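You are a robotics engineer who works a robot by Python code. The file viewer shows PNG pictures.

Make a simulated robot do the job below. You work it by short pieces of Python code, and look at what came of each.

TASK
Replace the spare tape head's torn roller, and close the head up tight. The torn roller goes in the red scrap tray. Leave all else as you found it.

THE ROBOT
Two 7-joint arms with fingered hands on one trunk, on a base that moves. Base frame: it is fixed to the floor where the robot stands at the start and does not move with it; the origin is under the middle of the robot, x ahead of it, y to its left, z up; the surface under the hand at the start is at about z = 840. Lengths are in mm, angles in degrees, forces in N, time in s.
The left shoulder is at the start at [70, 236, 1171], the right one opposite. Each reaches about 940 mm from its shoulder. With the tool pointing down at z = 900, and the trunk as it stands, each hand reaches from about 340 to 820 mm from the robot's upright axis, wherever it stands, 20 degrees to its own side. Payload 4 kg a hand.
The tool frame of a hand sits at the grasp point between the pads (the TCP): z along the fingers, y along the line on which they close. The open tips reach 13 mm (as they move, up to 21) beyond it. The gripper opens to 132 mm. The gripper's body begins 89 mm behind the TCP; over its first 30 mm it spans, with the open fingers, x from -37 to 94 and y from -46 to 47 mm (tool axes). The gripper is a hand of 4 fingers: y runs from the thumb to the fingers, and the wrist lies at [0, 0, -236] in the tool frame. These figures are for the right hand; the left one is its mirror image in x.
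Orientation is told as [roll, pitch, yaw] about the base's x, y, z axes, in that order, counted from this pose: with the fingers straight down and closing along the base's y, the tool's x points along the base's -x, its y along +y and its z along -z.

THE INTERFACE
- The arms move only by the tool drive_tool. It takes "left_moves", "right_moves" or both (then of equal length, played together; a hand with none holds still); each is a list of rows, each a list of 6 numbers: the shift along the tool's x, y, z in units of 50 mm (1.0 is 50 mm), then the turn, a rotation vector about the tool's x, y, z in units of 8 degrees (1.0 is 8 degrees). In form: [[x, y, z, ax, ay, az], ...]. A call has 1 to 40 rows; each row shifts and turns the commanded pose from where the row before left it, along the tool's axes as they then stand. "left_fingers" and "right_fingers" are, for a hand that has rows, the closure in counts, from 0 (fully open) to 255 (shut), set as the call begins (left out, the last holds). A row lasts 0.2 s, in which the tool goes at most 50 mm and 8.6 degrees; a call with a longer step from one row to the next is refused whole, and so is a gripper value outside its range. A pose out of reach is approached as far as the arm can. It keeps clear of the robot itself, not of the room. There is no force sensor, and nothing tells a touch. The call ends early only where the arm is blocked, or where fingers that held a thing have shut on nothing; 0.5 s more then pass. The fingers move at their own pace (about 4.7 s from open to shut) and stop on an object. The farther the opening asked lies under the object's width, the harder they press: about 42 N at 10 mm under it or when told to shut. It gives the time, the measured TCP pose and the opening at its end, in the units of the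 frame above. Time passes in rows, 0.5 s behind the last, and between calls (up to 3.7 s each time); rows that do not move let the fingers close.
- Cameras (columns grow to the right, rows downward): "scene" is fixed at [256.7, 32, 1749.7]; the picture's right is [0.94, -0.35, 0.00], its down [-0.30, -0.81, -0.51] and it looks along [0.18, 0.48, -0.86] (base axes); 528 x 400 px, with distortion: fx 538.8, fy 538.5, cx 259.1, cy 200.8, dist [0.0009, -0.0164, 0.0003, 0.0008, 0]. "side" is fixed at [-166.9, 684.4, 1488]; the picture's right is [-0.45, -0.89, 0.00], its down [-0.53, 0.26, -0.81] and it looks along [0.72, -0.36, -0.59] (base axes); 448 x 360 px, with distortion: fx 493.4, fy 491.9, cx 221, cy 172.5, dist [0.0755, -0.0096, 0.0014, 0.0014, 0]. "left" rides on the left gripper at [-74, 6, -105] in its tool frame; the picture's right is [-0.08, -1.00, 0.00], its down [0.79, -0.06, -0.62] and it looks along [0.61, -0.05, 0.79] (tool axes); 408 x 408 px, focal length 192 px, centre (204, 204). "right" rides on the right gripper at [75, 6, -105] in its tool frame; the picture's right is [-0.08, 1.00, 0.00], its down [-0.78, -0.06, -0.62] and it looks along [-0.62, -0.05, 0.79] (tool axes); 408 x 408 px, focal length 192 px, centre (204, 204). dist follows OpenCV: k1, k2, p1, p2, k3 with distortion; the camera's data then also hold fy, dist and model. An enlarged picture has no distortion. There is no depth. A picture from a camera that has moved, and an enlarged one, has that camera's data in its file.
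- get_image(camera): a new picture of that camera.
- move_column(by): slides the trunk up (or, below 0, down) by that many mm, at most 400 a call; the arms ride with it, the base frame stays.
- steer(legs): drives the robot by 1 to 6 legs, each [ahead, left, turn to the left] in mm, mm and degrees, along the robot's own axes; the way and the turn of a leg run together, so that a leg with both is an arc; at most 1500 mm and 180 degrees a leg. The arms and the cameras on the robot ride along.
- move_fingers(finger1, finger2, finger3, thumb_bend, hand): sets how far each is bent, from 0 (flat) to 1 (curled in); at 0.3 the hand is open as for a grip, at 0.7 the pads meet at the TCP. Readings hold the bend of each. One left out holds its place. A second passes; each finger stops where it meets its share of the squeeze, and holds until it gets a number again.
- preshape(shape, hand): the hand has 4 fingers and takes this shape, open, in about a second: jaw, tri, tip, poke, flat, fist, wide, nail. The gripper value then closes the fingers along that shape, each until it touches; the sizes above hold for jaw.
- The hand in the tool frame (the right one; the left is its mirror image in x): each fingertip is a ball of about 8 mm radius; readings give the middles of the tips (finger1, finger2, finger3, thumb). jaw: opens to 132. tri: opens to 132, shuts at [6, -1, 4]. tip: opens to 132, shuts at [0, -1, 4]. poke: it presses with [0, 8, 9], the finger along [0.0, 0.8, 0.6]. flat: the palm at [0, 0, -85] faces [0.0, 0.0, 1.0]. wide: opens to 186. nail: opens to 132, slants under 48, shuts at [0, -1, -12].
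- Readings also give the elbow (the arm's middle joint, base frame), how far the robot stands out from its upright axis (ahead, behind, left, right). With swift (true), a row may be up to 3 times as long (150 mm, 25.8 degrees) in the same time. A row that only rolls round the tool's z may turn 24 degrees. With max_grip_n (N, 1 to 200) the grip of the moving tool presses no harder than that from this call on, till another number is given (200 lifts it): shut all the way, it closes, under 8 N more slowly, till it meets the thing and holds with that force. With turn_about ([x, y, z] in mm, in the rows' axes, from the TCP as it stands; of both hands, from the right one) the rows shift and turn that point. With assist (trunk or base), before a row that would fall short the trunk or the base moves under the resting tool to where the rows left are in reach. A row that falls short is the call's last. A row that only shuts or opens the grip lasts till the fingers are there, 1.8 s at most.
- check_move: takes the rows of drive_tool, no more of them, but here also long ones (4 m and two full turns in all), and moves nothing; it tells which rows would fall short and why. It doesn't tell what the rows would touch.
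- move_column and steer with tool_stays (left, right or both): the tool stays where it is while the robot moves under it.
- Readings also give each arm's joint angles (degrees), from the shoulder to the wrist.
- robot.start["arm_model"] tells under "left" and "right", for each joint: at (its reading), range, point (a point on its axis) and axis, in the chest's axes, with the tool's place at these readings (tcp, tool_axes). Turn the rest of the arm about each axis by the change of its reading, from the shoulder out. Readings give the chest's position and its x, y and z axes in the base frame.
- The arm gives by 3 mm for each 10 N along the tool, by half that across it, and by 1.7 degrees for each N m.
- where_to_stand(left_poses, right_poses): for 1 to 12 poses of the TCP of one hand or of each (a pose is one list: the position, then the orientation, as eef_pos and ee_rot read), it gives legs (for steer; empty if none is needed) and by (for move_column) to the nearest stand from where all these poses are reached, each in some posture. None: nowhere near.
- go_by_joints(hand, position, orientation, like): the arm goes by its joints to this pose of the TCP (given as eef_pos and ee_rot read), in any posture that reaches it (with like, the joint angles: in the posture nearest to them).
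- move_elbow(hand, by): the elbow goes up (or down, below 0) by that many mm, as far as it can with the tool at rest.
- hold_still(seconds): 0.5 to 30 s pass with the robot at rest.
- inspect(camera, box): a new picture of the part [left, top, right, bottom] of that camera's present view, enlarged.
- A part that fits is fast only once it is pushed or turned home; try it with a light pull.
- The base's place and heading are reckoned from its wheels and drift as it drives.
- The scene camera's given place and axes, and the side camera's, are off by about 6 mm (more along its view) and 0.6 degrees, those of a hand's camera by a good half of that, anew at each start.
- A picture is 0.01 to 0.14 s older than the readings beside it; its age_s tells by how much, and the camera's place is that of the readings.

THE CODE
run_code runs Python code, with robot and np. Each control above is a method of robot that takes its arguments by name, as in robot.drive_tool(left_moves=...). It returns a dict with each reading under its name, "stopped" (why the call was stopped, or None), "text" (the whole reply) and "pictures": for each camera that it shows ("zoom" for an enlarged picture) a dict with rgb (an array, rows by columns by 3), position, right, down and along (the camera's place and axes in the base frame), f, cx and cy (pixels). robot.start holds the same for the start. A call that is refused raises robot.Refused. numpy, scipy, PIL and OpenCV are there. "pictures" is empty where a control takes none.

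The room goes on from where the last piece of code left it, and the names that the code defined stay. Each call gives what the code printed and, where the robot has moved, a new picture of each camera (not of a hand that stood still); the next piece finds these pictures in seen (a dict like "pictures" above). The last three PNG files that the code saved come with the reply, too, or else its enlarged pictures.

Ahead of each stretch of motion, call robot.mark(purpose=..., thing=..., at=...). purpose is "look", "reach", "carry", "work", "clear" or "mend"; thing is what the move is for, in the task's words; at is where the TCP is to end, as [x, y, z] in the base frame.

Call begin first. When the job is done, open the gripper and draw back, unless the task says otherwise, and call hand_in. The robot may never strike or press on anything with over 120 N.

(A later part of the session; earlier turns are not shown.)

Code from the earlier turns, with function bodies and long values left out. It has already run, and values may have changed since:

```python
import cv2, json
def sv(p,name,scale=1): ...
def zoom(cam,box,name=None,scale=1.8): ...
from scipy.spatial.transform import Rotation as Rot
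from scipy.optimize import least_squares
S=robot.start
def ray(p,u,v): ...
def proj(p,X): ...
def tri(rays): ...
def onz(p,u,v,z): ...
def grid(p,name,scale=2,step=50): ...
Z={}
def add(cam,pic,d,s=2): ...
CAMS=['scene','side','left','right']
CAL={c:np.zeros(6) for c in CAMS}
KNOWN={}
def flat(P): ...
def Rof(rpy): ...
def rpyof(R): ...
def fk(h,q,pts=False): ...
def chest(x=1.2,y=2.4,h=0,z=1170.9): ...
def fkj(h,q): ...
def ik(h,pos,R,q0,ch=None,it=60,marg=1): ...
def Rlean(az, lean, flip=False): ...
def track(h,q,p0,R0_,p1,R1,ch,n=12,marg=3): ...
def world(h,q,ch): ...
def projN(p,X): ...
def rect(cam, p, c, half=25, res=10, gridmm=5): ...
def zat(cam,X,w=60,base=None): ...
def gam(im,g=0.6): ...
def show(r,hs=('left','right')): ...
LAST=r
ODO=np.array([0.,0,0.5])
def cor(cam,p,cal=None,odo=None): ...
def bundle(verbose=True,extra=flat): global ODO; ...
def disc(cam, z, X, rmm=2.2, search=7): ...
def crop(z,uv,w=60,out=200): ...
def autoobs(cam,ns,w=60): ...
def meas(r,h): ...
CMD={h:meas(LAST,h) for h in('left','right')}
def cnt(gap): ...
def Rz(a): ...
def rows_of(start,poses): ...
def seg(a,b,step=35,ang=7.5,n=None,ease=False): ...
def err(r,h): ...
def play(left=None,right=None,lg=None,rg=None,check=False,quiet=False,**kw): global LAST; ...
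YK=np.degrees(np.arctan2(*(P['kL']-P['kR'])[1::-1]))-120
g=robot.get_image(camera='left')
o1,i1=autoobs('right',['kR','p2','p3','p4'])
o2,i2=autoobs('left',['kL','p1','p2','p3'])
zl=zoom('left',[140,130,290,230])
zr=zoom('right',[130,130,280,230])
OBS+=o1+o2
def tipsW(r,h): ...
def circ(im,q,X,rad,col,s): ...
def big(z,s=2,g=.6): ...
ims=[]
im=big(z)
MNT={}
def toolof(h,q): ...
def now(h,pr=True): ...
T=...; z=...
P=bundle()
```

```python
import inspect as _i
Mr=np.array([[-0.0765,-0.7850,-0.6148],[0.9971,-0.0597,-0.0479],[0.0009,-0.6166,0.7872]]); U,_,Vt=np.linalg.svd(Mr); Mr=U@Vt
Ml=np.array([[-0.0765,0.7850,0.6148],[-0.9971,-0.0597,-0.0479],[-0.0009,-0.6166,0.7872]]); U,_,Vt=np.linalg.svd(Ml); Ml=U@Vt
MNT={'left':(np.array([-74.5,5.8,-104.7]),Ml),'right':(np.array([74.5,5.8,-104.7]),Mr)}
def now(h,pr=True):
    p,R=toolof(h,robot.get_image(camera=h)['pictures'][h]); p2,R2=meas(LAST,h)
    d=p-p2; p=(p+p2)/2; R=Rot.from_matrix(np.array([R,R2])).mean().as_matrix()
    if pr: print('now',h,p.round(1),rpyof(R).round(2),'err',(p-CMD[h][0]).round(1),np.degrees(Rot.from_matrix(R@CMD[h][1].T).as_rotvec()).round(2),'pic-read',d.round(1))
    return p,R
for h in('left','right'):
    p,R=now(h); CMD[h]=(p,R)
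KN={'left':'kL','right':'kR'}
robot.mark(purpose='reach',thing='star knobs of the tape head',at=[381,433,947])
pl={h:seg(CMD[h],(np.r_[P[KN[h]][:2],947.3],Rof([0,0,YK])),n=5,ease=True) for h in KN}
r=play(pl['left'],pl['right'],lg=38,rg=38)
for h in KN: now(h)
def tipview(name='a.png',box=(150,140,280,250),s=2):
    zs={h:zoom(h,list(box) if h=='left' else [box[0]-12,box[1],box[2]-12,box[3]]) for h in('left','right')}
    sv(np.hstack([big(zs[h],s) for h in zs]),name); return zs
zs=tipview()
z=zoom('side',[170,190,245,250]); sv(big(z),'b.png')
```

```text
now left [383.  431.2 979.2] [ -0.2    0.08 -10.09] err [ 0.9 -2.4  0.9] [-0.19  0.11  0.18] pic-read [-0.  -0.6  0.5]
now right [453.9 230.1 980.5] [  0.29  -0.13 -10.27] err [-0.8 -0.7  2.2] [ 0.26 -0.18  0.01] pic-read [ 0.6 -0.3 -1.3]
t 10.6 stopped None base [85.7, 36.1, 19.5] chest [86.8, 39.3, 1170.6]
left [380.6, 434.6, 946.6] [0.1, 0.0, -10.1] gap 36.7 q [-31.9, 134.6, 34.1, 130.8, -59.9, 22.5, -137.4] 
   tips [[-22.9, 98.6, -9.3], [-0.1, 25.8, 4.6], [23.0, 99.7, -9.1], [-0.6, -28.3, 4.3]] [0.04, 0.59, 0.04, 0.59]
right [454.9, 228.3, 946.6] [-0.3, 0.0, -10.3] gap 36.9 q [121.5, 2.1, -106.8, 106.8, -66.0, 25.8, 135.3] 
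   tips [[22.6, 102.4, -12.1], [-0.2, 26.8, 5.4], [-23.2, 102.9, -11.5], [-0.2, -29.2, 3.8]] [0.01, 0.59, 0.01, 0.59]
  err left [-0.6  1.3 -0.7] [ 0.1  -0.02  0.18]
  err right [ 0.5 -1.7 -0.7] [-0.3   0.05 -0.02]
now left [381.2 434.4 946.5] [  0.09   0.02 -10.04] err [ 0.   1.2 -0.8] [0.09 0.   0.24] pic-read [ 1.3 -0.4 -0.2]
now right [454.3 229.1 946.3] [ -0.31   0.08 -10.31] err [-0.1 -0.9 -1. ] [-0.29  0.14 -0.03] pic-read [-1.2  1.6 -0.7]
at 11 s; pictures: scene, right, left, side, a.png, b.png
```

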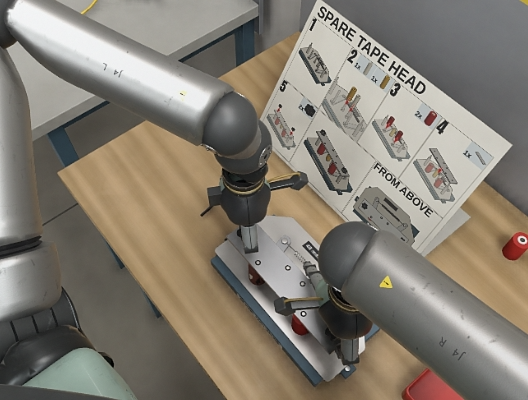

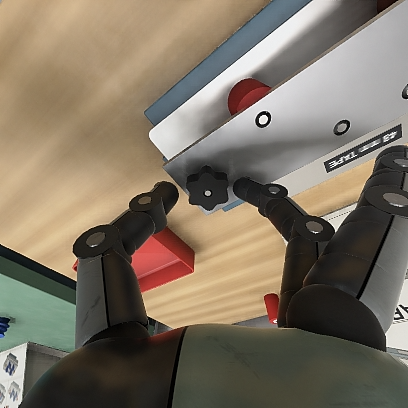

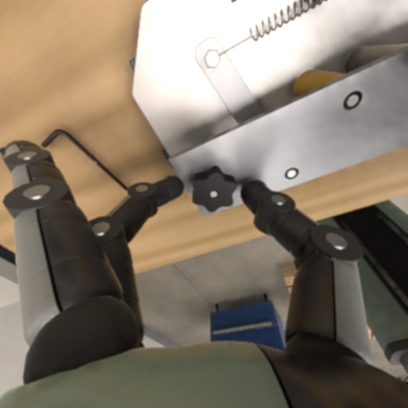

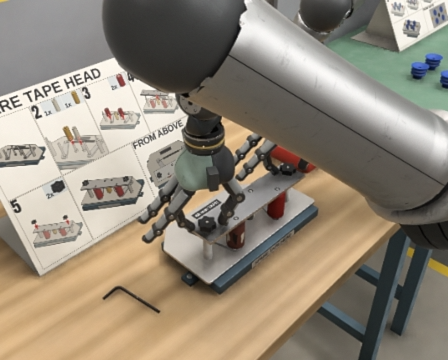

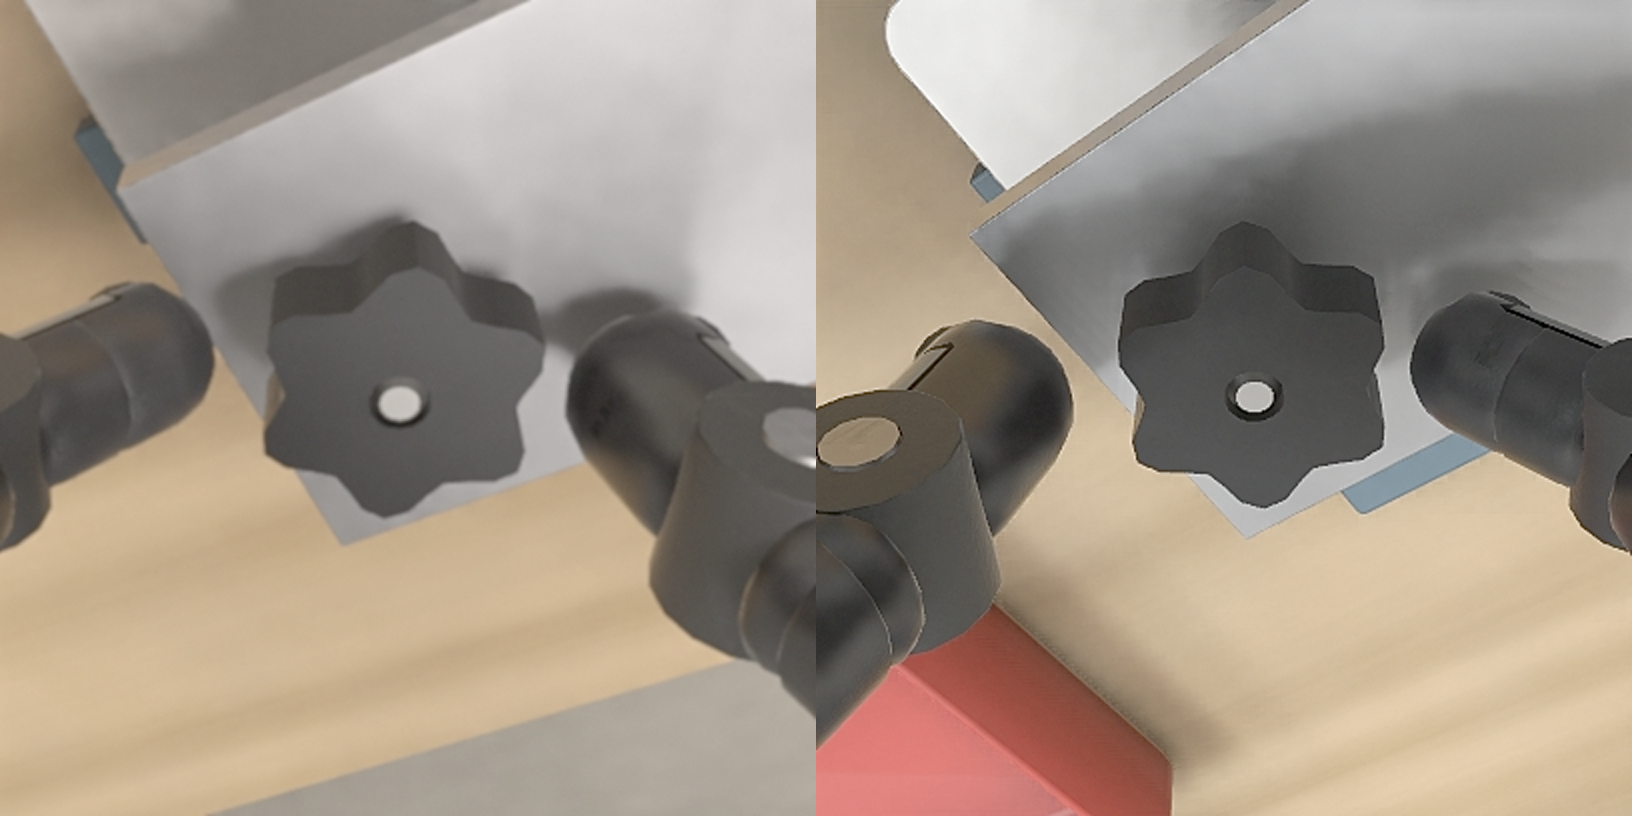

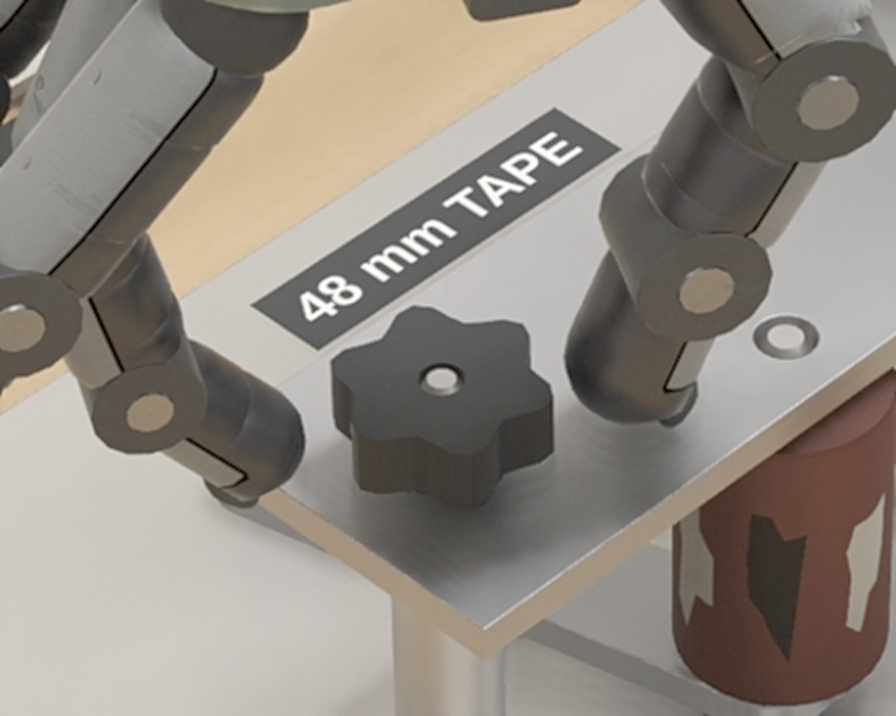

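```python
CMD['left']=(CMD['left'][0]+[0,1.1,-0.6],CMD['left'][1]); CMD['right']=(CMD['right'][0]+[0,-0.7,-0.9],CMD['right'][1])
robot.mark(purpose='work',thing='star knobs of the tape head (unscrew)',at=[381,433,947])
pl={h:seg(CMD[h],(np.r_[P[KN[h]][:2],946.5],Rof([0,0,YK])),n=1)*5 for h in KN}
r=play(pl['left'],pl['right'],lg=12,rg=12)
for h in KN: now(h)
zs=tipview()
z=zoom('side',[170,190,245,250]); sv(big(z),'b.png')
```

```text
t 12.1 stopped None base [85.8, 36.0, 19.5] chest [87.9, 37.4, 1170.6]
left [381.6, 431.7, 945.5] [0.2, -0.1, -10.1] gap 24.2 q [-32.0, 134.8, 34.3, 131.1, -59.7, 22.2, -137.0] 
   tips [[-22.7, 90.2, -1.4], [0.7, 18.8, 5.7], [23.1, 90.5, -2.9], [0.5, -19.7, 2.7]] [0.14, 0.64, 0.14, 0.63]
right [454.5, 230.5, 946.8] [-0.2, -0.1, -10.3] gap 25.5 q [121.4, 1.9, -106.8, 106.7, -66.0, 25.6, 135.4] 
   tips [[23.0, 87.2, -1.1], [0.0, 19.1, 4.4], [-22.9, 86.3, -0.4], [-0.1, -19.5, 2.3]] [0.18, 0.64, 0.18, 0.62]
  err left [ 0.4 -1.6 -1. ] [ 0.18 -0.13  0.18]
  err right [0.1 0.5 0.3] [-0.21 -0.06 -0.02]
now left [382.1 431.7 945.6] [  0.27  -0.11 -10.04] err [ 0.9 -1.6 -0.9] [ 0.25 -0.16  0.24] pic-read [ 1.  -0.   0.2]
now right [455.2 230.1 946.1] [ -0.17  -0.14 -10.34] err [ 0.8  0.2 -0.4] [-0.2  -0.11 -0.06] pic-read [ 1.3 -0.7 -1.4]
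at 12 s; pictures: scene, right, left, side, a.png, b.png
```

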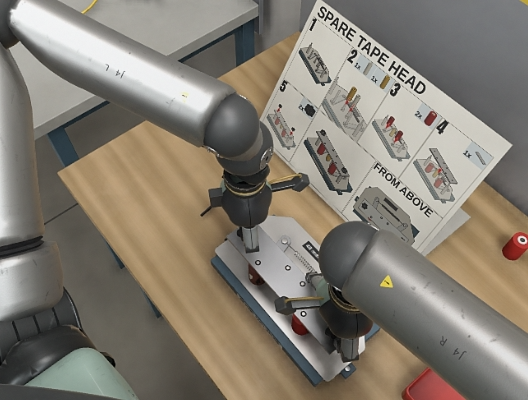

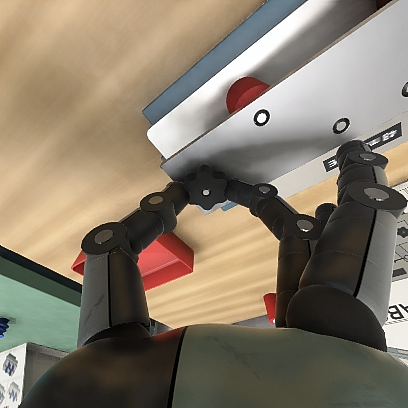

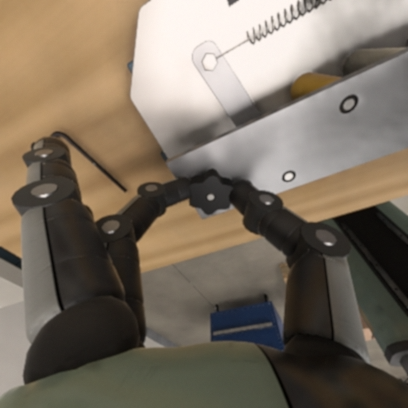

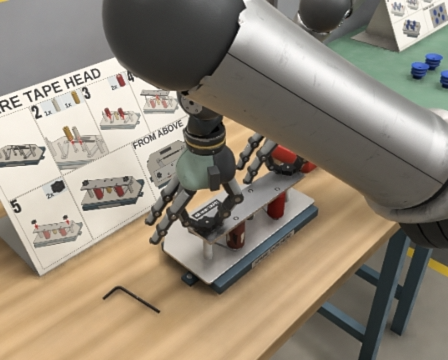

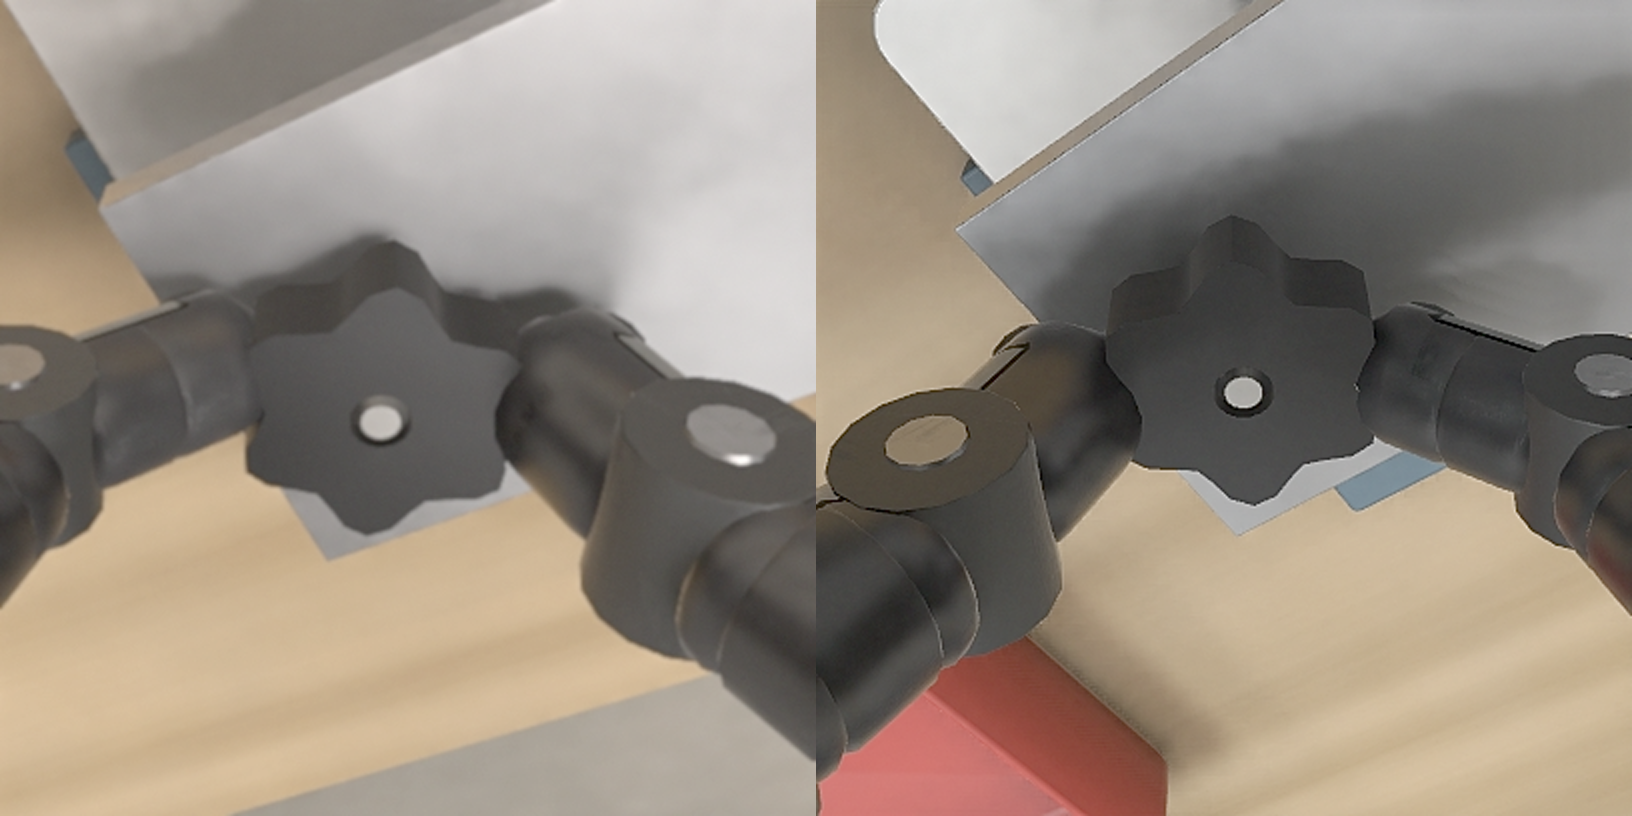

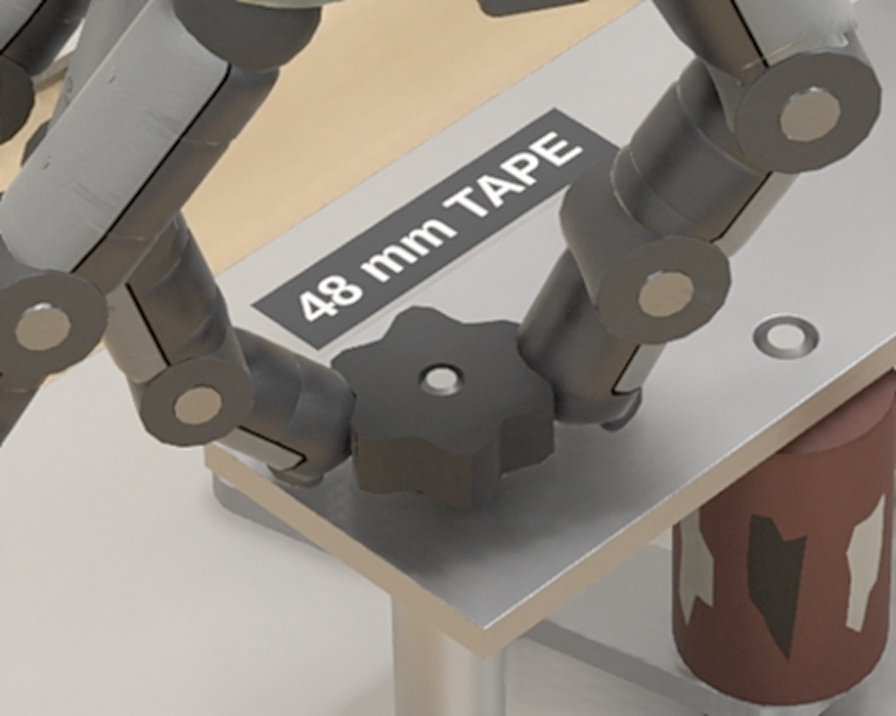

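```python
ANG={'left':0.,'right':0.}; ZK={'left':946.5,'right':946.5}; CEN={h:P[KN[h]][:2].copy() for h in KN}
def turnpath(h,a1,z1,n=None,mx=23.5):
    a0,z0=ANG[h],ZK[h]; n=n or int(np.ceil(abs(a1-a0)/mx))
    p0=CMD[h][0]; p1=np.r_[CEN[h],z1]
    return [(p0+(p1-p0)*k/n,Rof([0,0,YK+a0+(a1-a0)*k/n])) for k in range(1,n+1)]
def turn(a1,z1,hs=('left','right'),n=None,**kw):
    z1=z1 if isinstance(z1,dict) else {h:z1 for h in hs}; a1=a1 if isinstance(a1,dict) else {h:a1 for h in hs}
    pl={h:turnpath(h,a1[h],z1[h],n) for h in hs}
    r=play(pl.get('left'),pl.get('right'),**kw)
    if not kw.get('check'):
        for h in hs: ANG[h]=a1[h]; ZK[h]=z1[h]
    return r
r=turn(40,{'left':947.3,'right':946.8},n=6)
for h in KN: now(h)
zs=tipview()
z=zoom('side',[170,190,245,250]); sv(big(z),'b.png')
```

```text
t 13.8 stopped None base [85.7, 36.2, 19.5] chest [88.0, 38.8, 1172.4]
left [383.1, 434.0, 945.8] [0.3, -0.5, 29.8] gap 24.2 q [-33.4, 133.7, 36.6, 131.0, -62.0, 21.8, -97.2] 
   tips [[-23.3, 77.9, 3.6], [0.7, 18.8, 5.7], [22.8, 77.1, 4.1], [0.5, -19.7, 2.7]] [0.27, 0.64, 0.27, 0.63]
right [455.5, 230.8, 945.8] [0.0, 0.1, 29.5] gap 25.5 q [125.8, 0.9, -111.2, 107.7, -59.4, 27.9, 97.8] 
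   tips [[23.9, 79.0, 3.8], [0.0, 19.1, 4.4], [-23.1, 78.5, 4.3], [-0.1, -19.5, 2.3]] [0.25, 0.64, 0.25, 0.62]
  err left [ 1.9  0.7 -1.5] [ 0.51 -0.29  0.08]
  err right [ 1.1  0.8 -1. ] [-0.05  0.09 -0.22]
now left [382.8 433.9 945.9] [ 0.34 -0.4  29.8 ] err [ 1.6  0.6 -1.4] [ 0.49 -0.18  0.08] pic-read [-0.5 -0.3  0.2]
now right [455.6 231.2 946. ] [1.000e-02 5.000e-02 2.953e+01] err [ 1.3  1.2 -0.8] [-0.02  0.05 -0.2 ] pic-read [0.2 0.8 0.4]
at 14 s; pictures: scene, right, left, side, a.png, b.png
```

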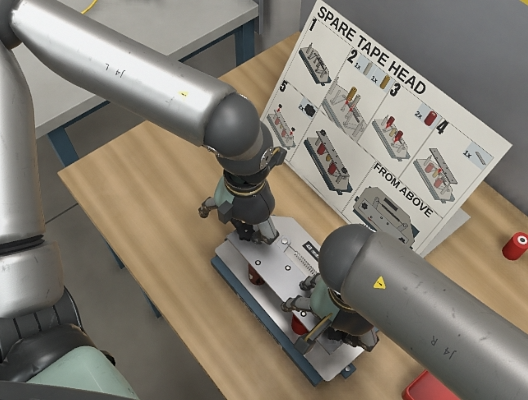

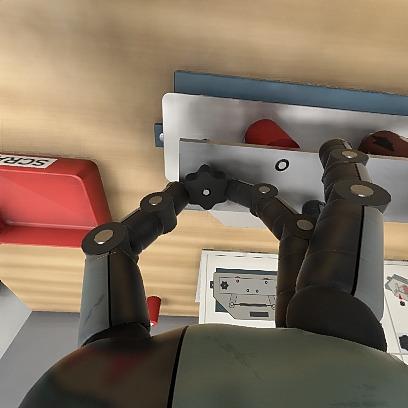

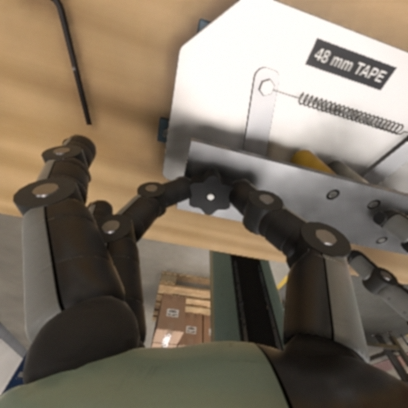

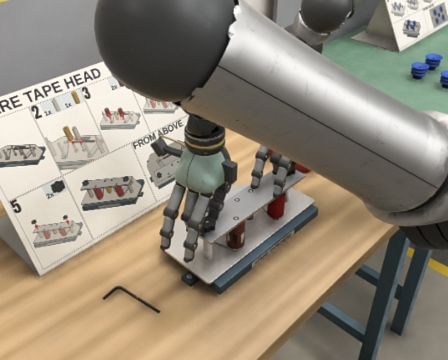

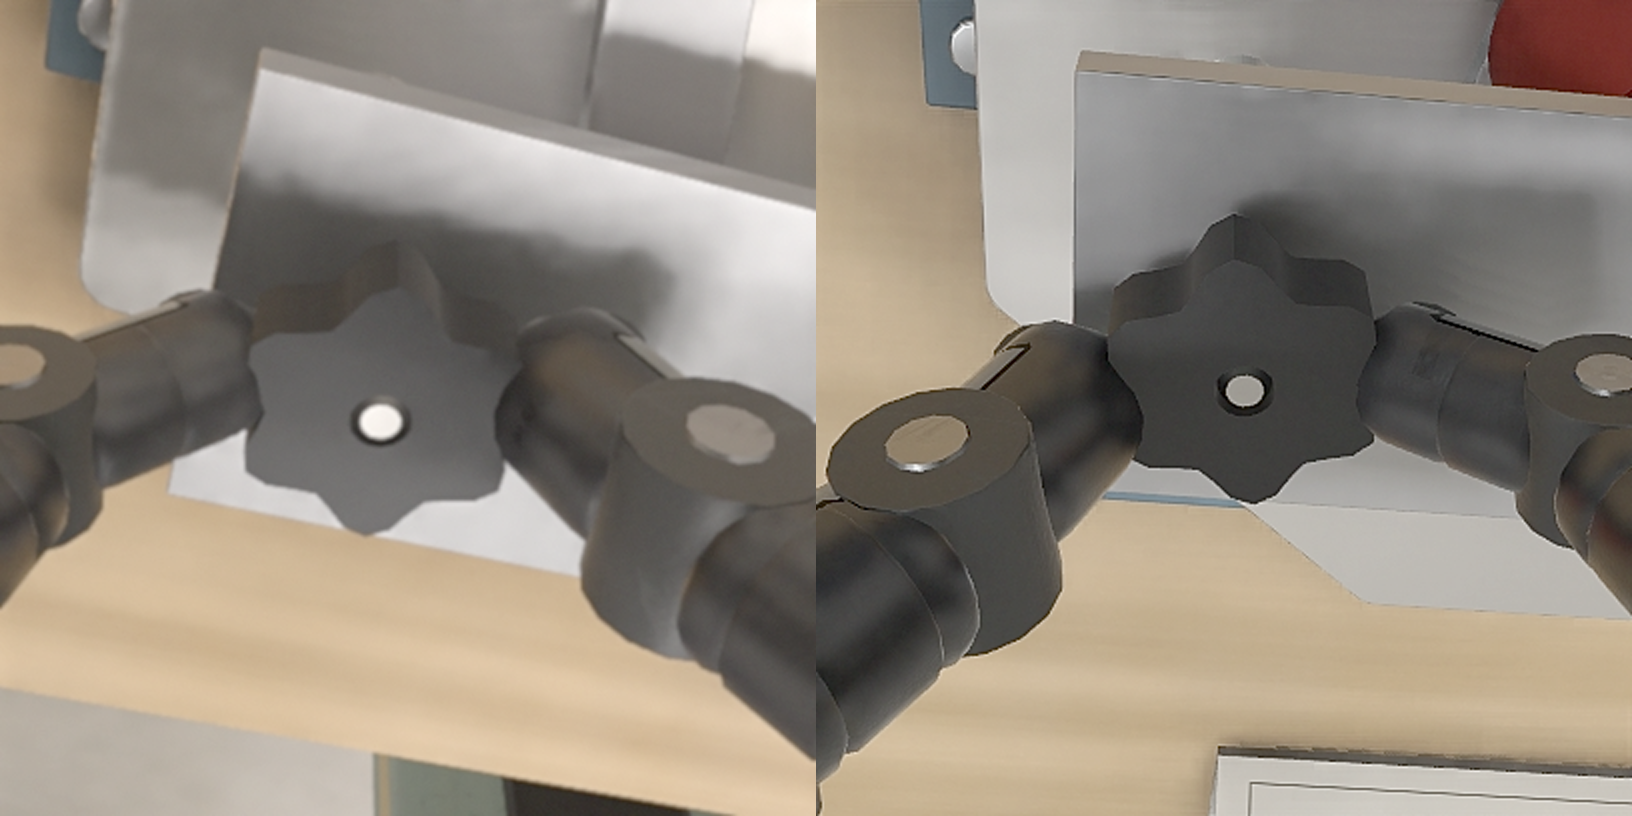

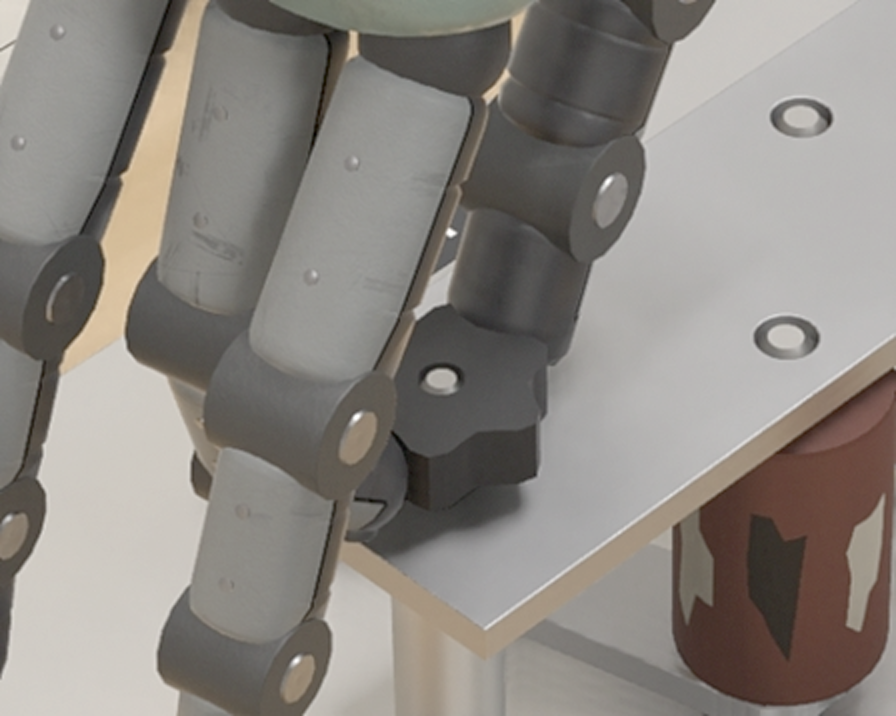

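```python
turn(300,{'left':948.3,'right':948.0},check=True)
r=turn(300,{'left':948.3,'right':948.0})
for h in KN: now(h)
zs=tipview()
z=zoom('side',[170,150,320,250]); sv(big(z,2.5),'b.png')
```

```text
every row is in reach
left fingertips at the last pose, as now bent (base frame): [[462.0, 437.0, 945.0], [398.0, 439.0, 944.0], [446.0, 481.0, 945.0], [362.0, 426.0, 946.0]]
right fingertips at the last pose, as now bent (base frame): [[520.0, 278.0, 945.0], [472.0, 236.0, 945.0], [536.0, 235.0, 945.0], [435.0, 223.0, 947.0]]
t 16.7 stopped None base [85.9, 36.0, 19.5] chest [85.8, 37.2, 1171.3]
left [380.5, 431.2, 946.5] [0.2, 0.0, -70.1] gap 24.2 q [-39.3, 129.1, 45.2, 130.7, -69.1, 20.5, 161.8] 
   tips [[-23.3, 77.9, 3.6], [0.7, 18.8, 5.7], [22.8, 77.1, 4.1], [0.5, -19.7, 2.7]] [0.27, 0.64, 0.27, 0.63]
right [454.5, 227.3, 947.5] [-0.3, -0.6, -70.4] gap 25.5 q [143.8, -8.8, -130.5, 110.4, -27.4, 35.9, -150.5] 
   tips [[23.9, 79.0, 3.8], [0.0, 19.1, 4.4], [-23.1, 78.5, 4.3], [-0.1, -19.5, 2.3]] [0.25, 0.64, 0.25, 0.62]
  err left [-0.7 -2.1 -1.8] [ 0.07 -0.19  0.18]
  err right [ 0.1 -2.7 -0.5] [-0.67  0.08 -0.12]
now left [381.  431.2 946.6] [ 2.500e-01  3.000e-02 -7.011e+01] err [-0.3 -2.  -1.7] [ 0.11 -0.23  0.17] pic-read [0.9 0.1 0.1]
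now right [454.4 227.3 947. ] [ -0.28  -0.59 -70.42] err [ 0.  -2.7 -1. ] [-0.65  0.06 -0.14] pic-read [-0.2  0.  -0.9]
at 17 s; pictures: scene, right, left, side, a.png, b.png
```

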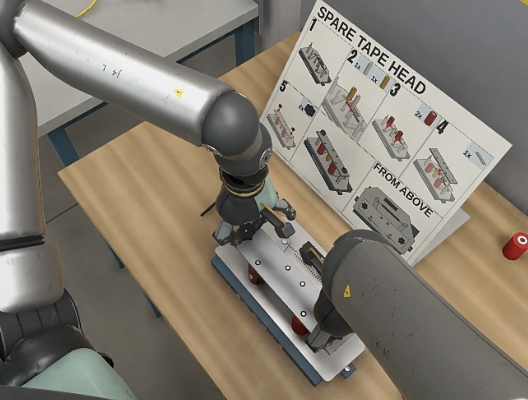

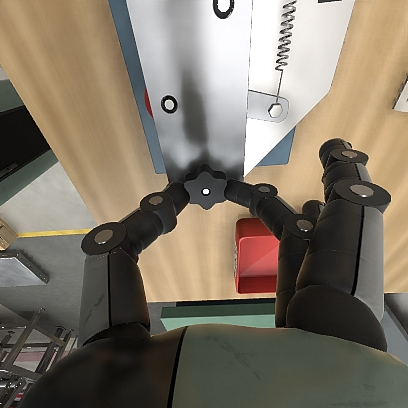

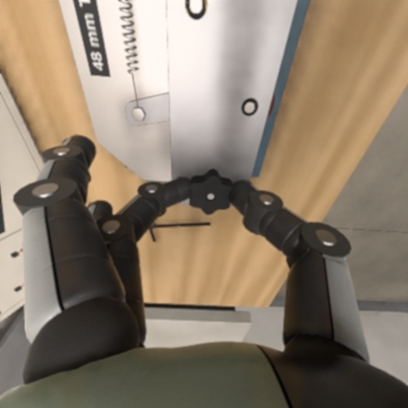

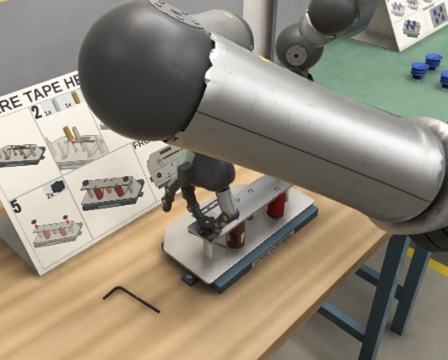

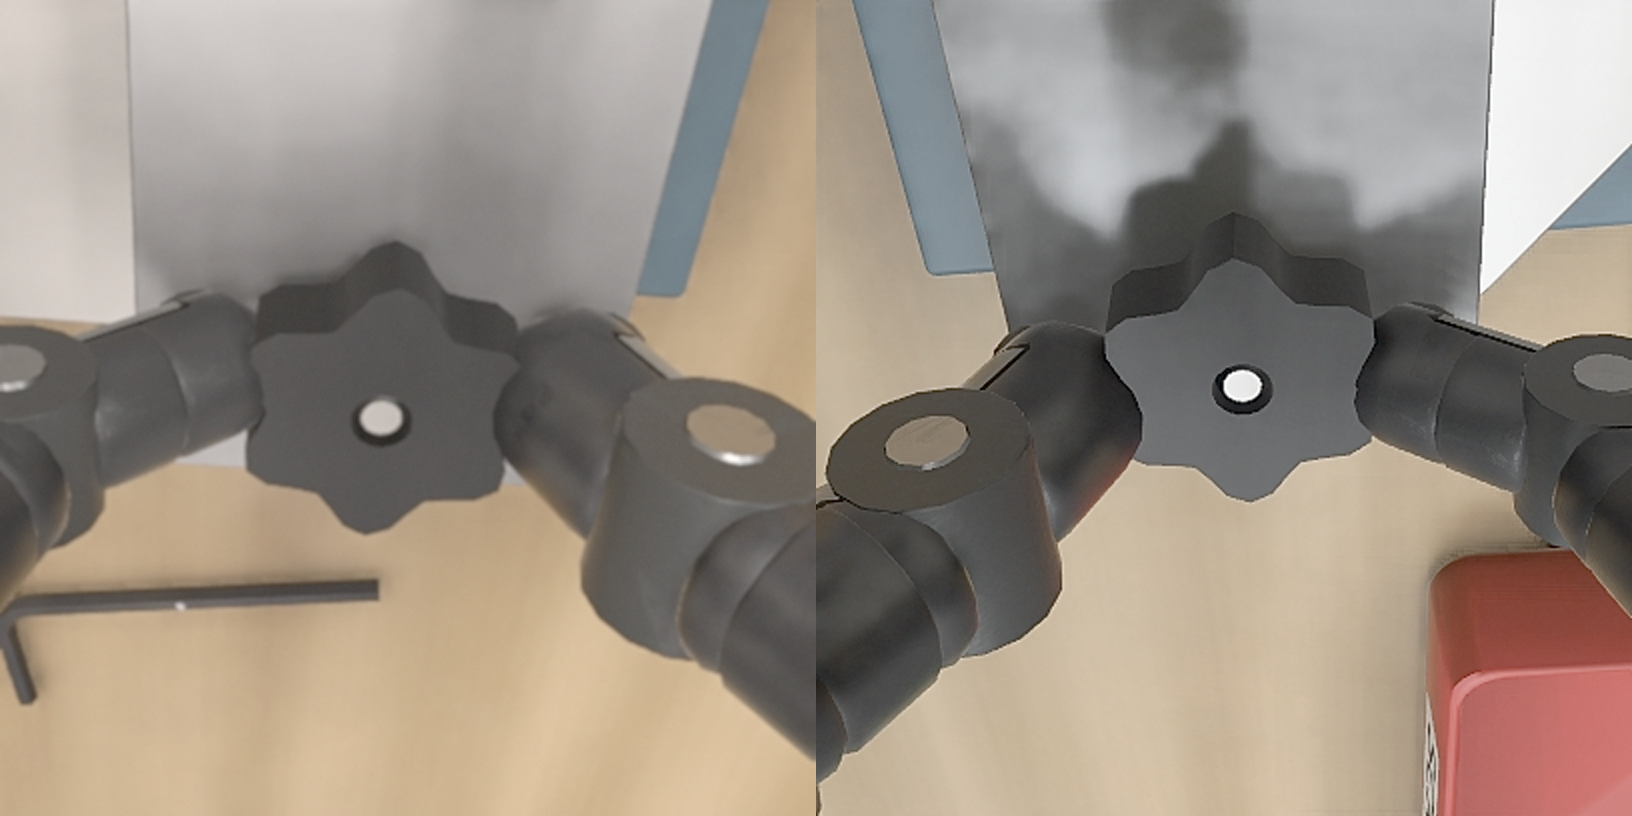

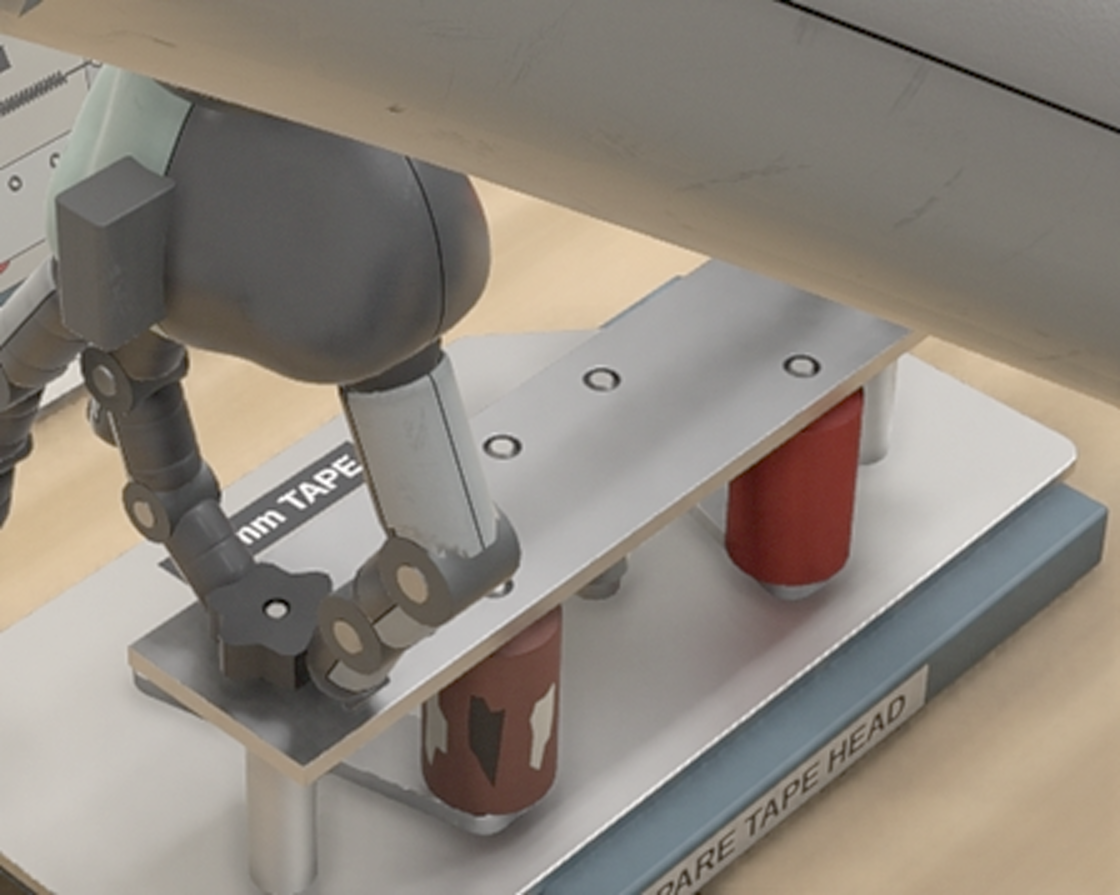

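```python
def toolcam(h,z):
    q=dict(z); q.pop('_M',None); q.pop('old',None); q['position']=MNT[h][0]; q['right'],q['down'],q['along']=MNT[h][1].T
    return cor(h,q)
def posedcam(h,z,p,R):
    q=toolcam(h,z); q=dict(q); q['position']=p+R@q['position']
    for k in('right','down','along'): q[k]=R@q[k]
    return q
def vispose(h,obs,pr=True):
    p0,R0_=now(h,False)
    def res(x):
        R=cv2.Rodrigues(np.radians(x[3:]))[0]@R0_; r=[]
        for cam,z,n,u,v in obs:
            q=posedcam(h,z,p0+x[:3],R); r+=list((proj(q,P[n])-[u,v])/z['f']*np.linalg.norm(P[n]-q['position'])/.15)
        return np.r_[r,x[:3]/1.0,x[3:]/.12]
    s=least_squares(res,np.zeros(6),loss='soft_l1'); p=p0+s.x[:3]; R=cv2.Rodrigues(np.radians(s.x[3:]))[0]@R0_
    if pr: print('vis',h,p.round(1),rpyof(R).round(2),'vis-read',s.x.round(2),'vis-cmd',(p-CMD[h][0]).round(1),'res',(s.fun[:-6]*.15).round(1))
    return p,R
o1,i1=autoobs('right',['kR','p4']); o2,i2=autoobs('left',['kL','p1'])
sv(np.hstack([i1,i2]),'a.png')
for h,o in(('left',o2),('right',o1)):
    p,R=vispose(h,o); print('  stud in tool',(R.T@(P[KN[h]]-p)).round(1))
OBS+=o1+o2
import re
def bundle(verbose=True,extra=flat):
    global ODO
    names=[n for n in sorted(set(o[2] for o in OBS)) if n in KNOWN or len(set((o[0],tuple(np.round(o[1]['position'],-1))) for o in OBS if o[2]==n))>1]
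    X0=[KNOWN[n][0] if n in KNOWN else tri([ray(cor(o[0],o[1]),o[3],o[4]) for o in OBS if o[2]==n])[0] for n in names]
    obs=[o for o in OBS if o[2] in names]
    keys=sorted(set((o[0],tuple(o[1]['position'])) for o in obs if o[0] in('left','right')))
    nP=27+3*len(names)
    def res(x):
        cal={c:x[6*i:6*i+6] for i,c in enumerate(CAMS)}; od=x[24:27]
        P={n:x[27+3*i:30+3*i] for i,n in enumerate(names)}
        dv={k:x[nP+6*i:nP+6*i+6] for i,k in enumerate(keys)}
        r=[];cache={}
        for cam,p,n,u,v in obs:
            if id(p) not in cache: cache[id(p)]=cor(cam,p,cal[cam]+(0 if n in KNOWN else dv.get((cam,tuple(p['position'])),0)),od)
            q=cache[id(p)]; dist=np.linalg.norm(P[n]-q['position'])
            r+=list((proj(q,P[n])-[u,v])/p['f']*dist/(0.8 if n in KNOWN else 0.2))
        for c in CAMS:
            k=1 if c in('scene','side') else 0.7
            r+=list(cal[c]/(k*np.array([4,4,7,.35,.35,.35])))
        r+=list(od/[5,5,1])
        for k in keys: r+=list(dv[k]/[.7,.7,.7,.08,.08,.08])
        for n in names:
            if n in KNOWN: r+=list((P[n]-KNOWN[n][0])/KNOWN[n][1])
        if extra: r+=list(extra(P))
        return np.array(r)
    s=least_squares(res,np.r_[np.ravel([CAL[c] for c in CAMS]),ODO,np.ravel(X0),np.zeros(6*len(keys))],loss='soft_l1',f_scale=2,max_nfev=15)
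    for i,c in enumerate(CAMS): CAL[c]=s.x[6*i:6*i+6]
    ODO=s.x[24:27]
    P={n:s.x[27+3*i:30+3*i] for i,n in enumerate(names)}
    sd=np.sqrt(np.diag(np.linalg.inv(s.jac.T@s.jac)))
    if verbose:
        for i,c in enumerate(CAMS): print(c,CAL[c].round(2),sd[6*i:6*i+6].round(2))
        print('odo',ODO.round(2))
        rr=res(s.x)[:2*len(obs)].reshape(-1,2)*.2
        for i,n in enumerate(names):
            if verbose==2 or n[0] in 'kpn': print(n,P[n].round(1),'sd',sd[27+3*i:30+3*i].round(1),' '.join('%s%.1f'%(o[0][:2],np.linalg.norm(e)) for o,e in zip(obs,rr) if o[2]==n))
        for i,k in enumerate(keys): print(k[0],np.round(k[1]),s.x[nP+6*i:nP+6*i+6].round(2))
    return P
# redo fingertip anchors with the nominal mount
tipsH={'left':[[-0.2,27.9,4.6],[0.2,-30.8,3.8]],'right':[[-0.3,28.1,5.7],[-0.2,-30.2,2.7]]}
for h,z in(('left',zl),('right',zr)):
    p,R=toolof(h,z)
    for i,t_ in zip((1,3),tipsH[h]): KNOWN['t%s%d'%(h[0],i)]=(p+R@np.array([0,t_[1],t_[2]]),0.5)
P=bundle()
for h,o in(('left',o2),('right',o1)):
    p,R=vispose(h,o); print('  stud in tool',(R.T@(P[KN[h]]-p)).round(1))
```

```text
right kR [-1.2 -1.2  0. ] 215
right p4 [-1.4 -0.9  0. ] 135
left kL [ 0.4 -0.2  0. ] 162
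left p1 [ 0.6 -0.1  0. ] 141
vis left [381.  431.3 946.9] [ 2.400e-01  2.000e-02 -7.013e+01] vis-read [ 0.06  0.07  0.37 -0.01  0.01 -0.02] vis-cmd [-0.2 -1.9 -1.4] res [-0. -0.  0.  0.]
  stud in tool [1.8 0.9 0.8]
vis right [455.6 228.1 946. ] [ -0.29  -0.59 -70.4 ] vis-read [ 1.23  0.76 -1.08 -0.    0.01  0.02] vis-cmd [ 1.3 -1.9 -2. ] res [ 0. -0. -0.  0.]
  stud in tool [ 2.2 -0.6 -0.1]
scene [ 8.14  2.98 10.61  0.13 -0.26 -0.07] [1.84 1.77 1.86 0.11 0.12 0.11]
side [ 0.65 -1.75 -0.32  0.05  0.15  0.36] [1.89 1.91 2.17 0.13 0.12 0.1 ]
left [-4.37  0.7   3.81 -0.01 -0.12 -0.09] [0.6  0.64 0.75 0.15 0.13 0.12]
right [-1.38  0.43 -3.95 -0.13 -0.14  0.23] [0.54 0.58 0.79 0.13 0.12 0.11]
odo [-0.46 -3.2   0.73]
kL [380.5 432.9 946.9] sd [0.5 0.5 0.7] sc0.2 si0.2 le0.1 sc0.2 ri0.2 le0.1 le0.1 le0.1
kR [453.4 230.1 946.9] sd [0.5 0.5 0.7] sc0.1 si0.1 ri0.0 ri0.0 ri0.1
key5 [366.6 566.9 846.3] sd [0.7 0.7 1. ] sc0.1 si0.1 le0.1
new [837.9 280.6 893.5] sd [1.5 1.  1.4] sc0.1 ri0.0 ri0.1
p1 [382.1 378.4 931.7] sd [0.5 0.4 0.7] sc0.1 si0.2 le0.1 ri0.2 le0.1 le0.1 le0.1
p2 [424.9 353.5 931.7] sd [0.5 0.4 0.7] sc0.2 si0.1 le0.2 ri0.2 le0.0 ri0.1 le0.2
p3 [437.1 319.7 931.7] sd [0.5 0.4 0.7] sc0.0 si0.1 ri0.2 ri0.2 ri0.1 le0.1
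p4 [419.8 273.2 931.8] sd [0.5 0.4 0.7] sc0.2 si0.1 ri0.0 ri0.1 ri0.0 ri0.0
left [ 412.  363. 1051.] [ 0.35  0.02 -0.35  0.    0.01  0.01]
left [ 431.  537. 1182.] [ 1.25  0.06 -0.14 -0.    0.05  0.01]
left [ 438.  533. 1182.] [ 0.2   0.29  0.16 -0.01 -0.02  0.01]
left [ 458.  424. 1084.] [-1.31 -0.2   0.26  0.01 -0.02 -0.03]
right [ 329.   88. 1190.] [ 0.3   0.41 -0.35  0.01  0.02  0.  ]
right [ 364.  228. 1190.] [-0.21  0.09  0.08 -0.05 -0.03  0.02]
right [ 382.  248. 1084.] [-0.52 -0.22 -0.22  0.01 -0.02  0.  ]
right [ 435.  301. 1050.] [ 0.19 -0.08  0.23  0.    0.01 -0.  ]
vis left [381.2 430.9 947. ] [ 2.500e-01  2.000e-02 -7.013e+01] vis-read [ 0.22 -0.33  0.42 -0.01  0.   -0.02] vis-cmd [-0.  -2.3 -1.3] res [-0.  0.  0. -0.]
  stud in tool [2.1 0.  0.1]
vis right [454.5 227.3 946.3] [ -0.28  -0.59 -70.41] vis-read [ 0.13 -0.02 -0.74 -0.    0.    0.01] vis-cmd [ 0.2 -2.7 -1.7] res [ 0. -0. -0.  0.]
  stud in tool [ 3.  -0.1 -0.6]
at 17 s; pictures: a.png
```

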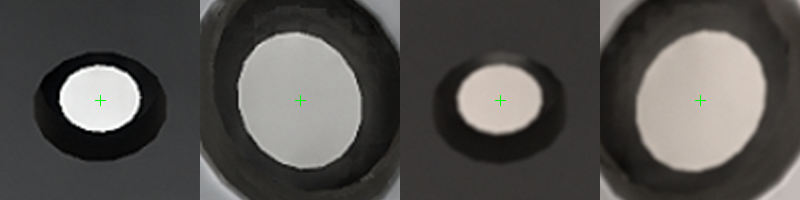

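```python
CEN={h:P[KN[h]][:2].copy() for h in KN}
TURN={'left':300.,'right':300.}
def stroke(a1,z1,gap,hs=('left','right'),wait=1,mx=23.5,**kw):
    z1=z1 if isinstance(z1,dict) else {h:z1 for h in hs}; a1=a1 if isinstance(a1,dict) else {h:a1 for h in hs}
    n=int(np.ceil(max(abs(a1[h]-ANG[h]) for h in hs)/mx))
    pl={h:[CMD[h]]*wait+turnpath(h,a1[h],z1[h],n) for h in hs}
    r=play(pl.get('left'),pl.get('right'),lg=gap if 'left' in hs else None,rg=gap if 'right' in hs else None,**kw)
    if not kw.get('check'):
        for h in hs: ANG[h]=a1[h]; ZK[h]=z1[h]
    return r
r=stroke(0,947.6,42,wait=2)
o1,i1=autoobs('right',['kR','p4']); o2,i2=autoobs('left',['kL','p1'])
for h,o in(('left',o2),('right',o1)):
    p,R=vispose(h,o); print('  stud in tool',(R.T@(P[KN[h]]-p)).round(1))
OBS+=o1+o2
zs=tipview()
```

```text
t 21.2 stopped None base [85.7, 36.1, 19.5] chest [86.3, 37.4, 1171.0]
left [381.0, 432.3, 945.7] [0.0, 0.1, -10.8] gap 43.1 q [-31.3, 135.4, 33.2, 131.2, -58.6, 22.7, -137.5] 
   tips [[-22.4, 100.7, -10.5], [-0.3, 29.1, 5.0], [22.7, 100.9, -10.4], [0.0, -30.4, 4.0]] [0.02, 0.57, 0.02, 0.57]
right [451.7, 229.4, 949.0] [-0.4, 0.3, -10.4] gap 43.8 q [118.0, 2.6, -102.8, 105.6, -71.2, 24.2, 133.7] 
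   tips [[23.3, 100.6, -11.7], [-0.5, 29.2, 6.0], [-23.3, 100.6, -11.2], [0.7, -30.5, 2.9]] [0.01, 0.58, 0.01, 0.56]
  err left [ 0.5 -0.6 -1.9] [ 0.02  0.1  -0.52]
  err right [-1.7 -0.7  1.4] [-0.34  0.37 -0.12]
right kR [-1.2  1.2  0. ] 127
right p4 [-1.1  1.1  0. ] 172
left kL [0.8 0.6 0. ] 137
left p1 [0.6 1.1 0. ] 185
vis left [380.4 431.2 946.8] [ 5.00e-02  1.00e-02 -1.07e+01] vis-read [-0.33 -0.91  0.96  0.01 -0.01  0.02] vis-cmd [-0.  -1.7 -0.8] res [ 0.   0.1  0.  -0. ]
  stud in tool [ 0.3  1.7 -0.1]
vis right [453.  230.4 948.3] [ -0.36   0.25 -10.39] vis-read [ 1.09 -0.11 -0.1  -0.01 -0.    0.01] vis-cmd [-0.4  0.3  0.7] res [ 0.  0. -0.  0.]
  stud in tool [-0.5 -0.2  1.4]
at 21 s; pictures: scene, right, left, side, a.png
```

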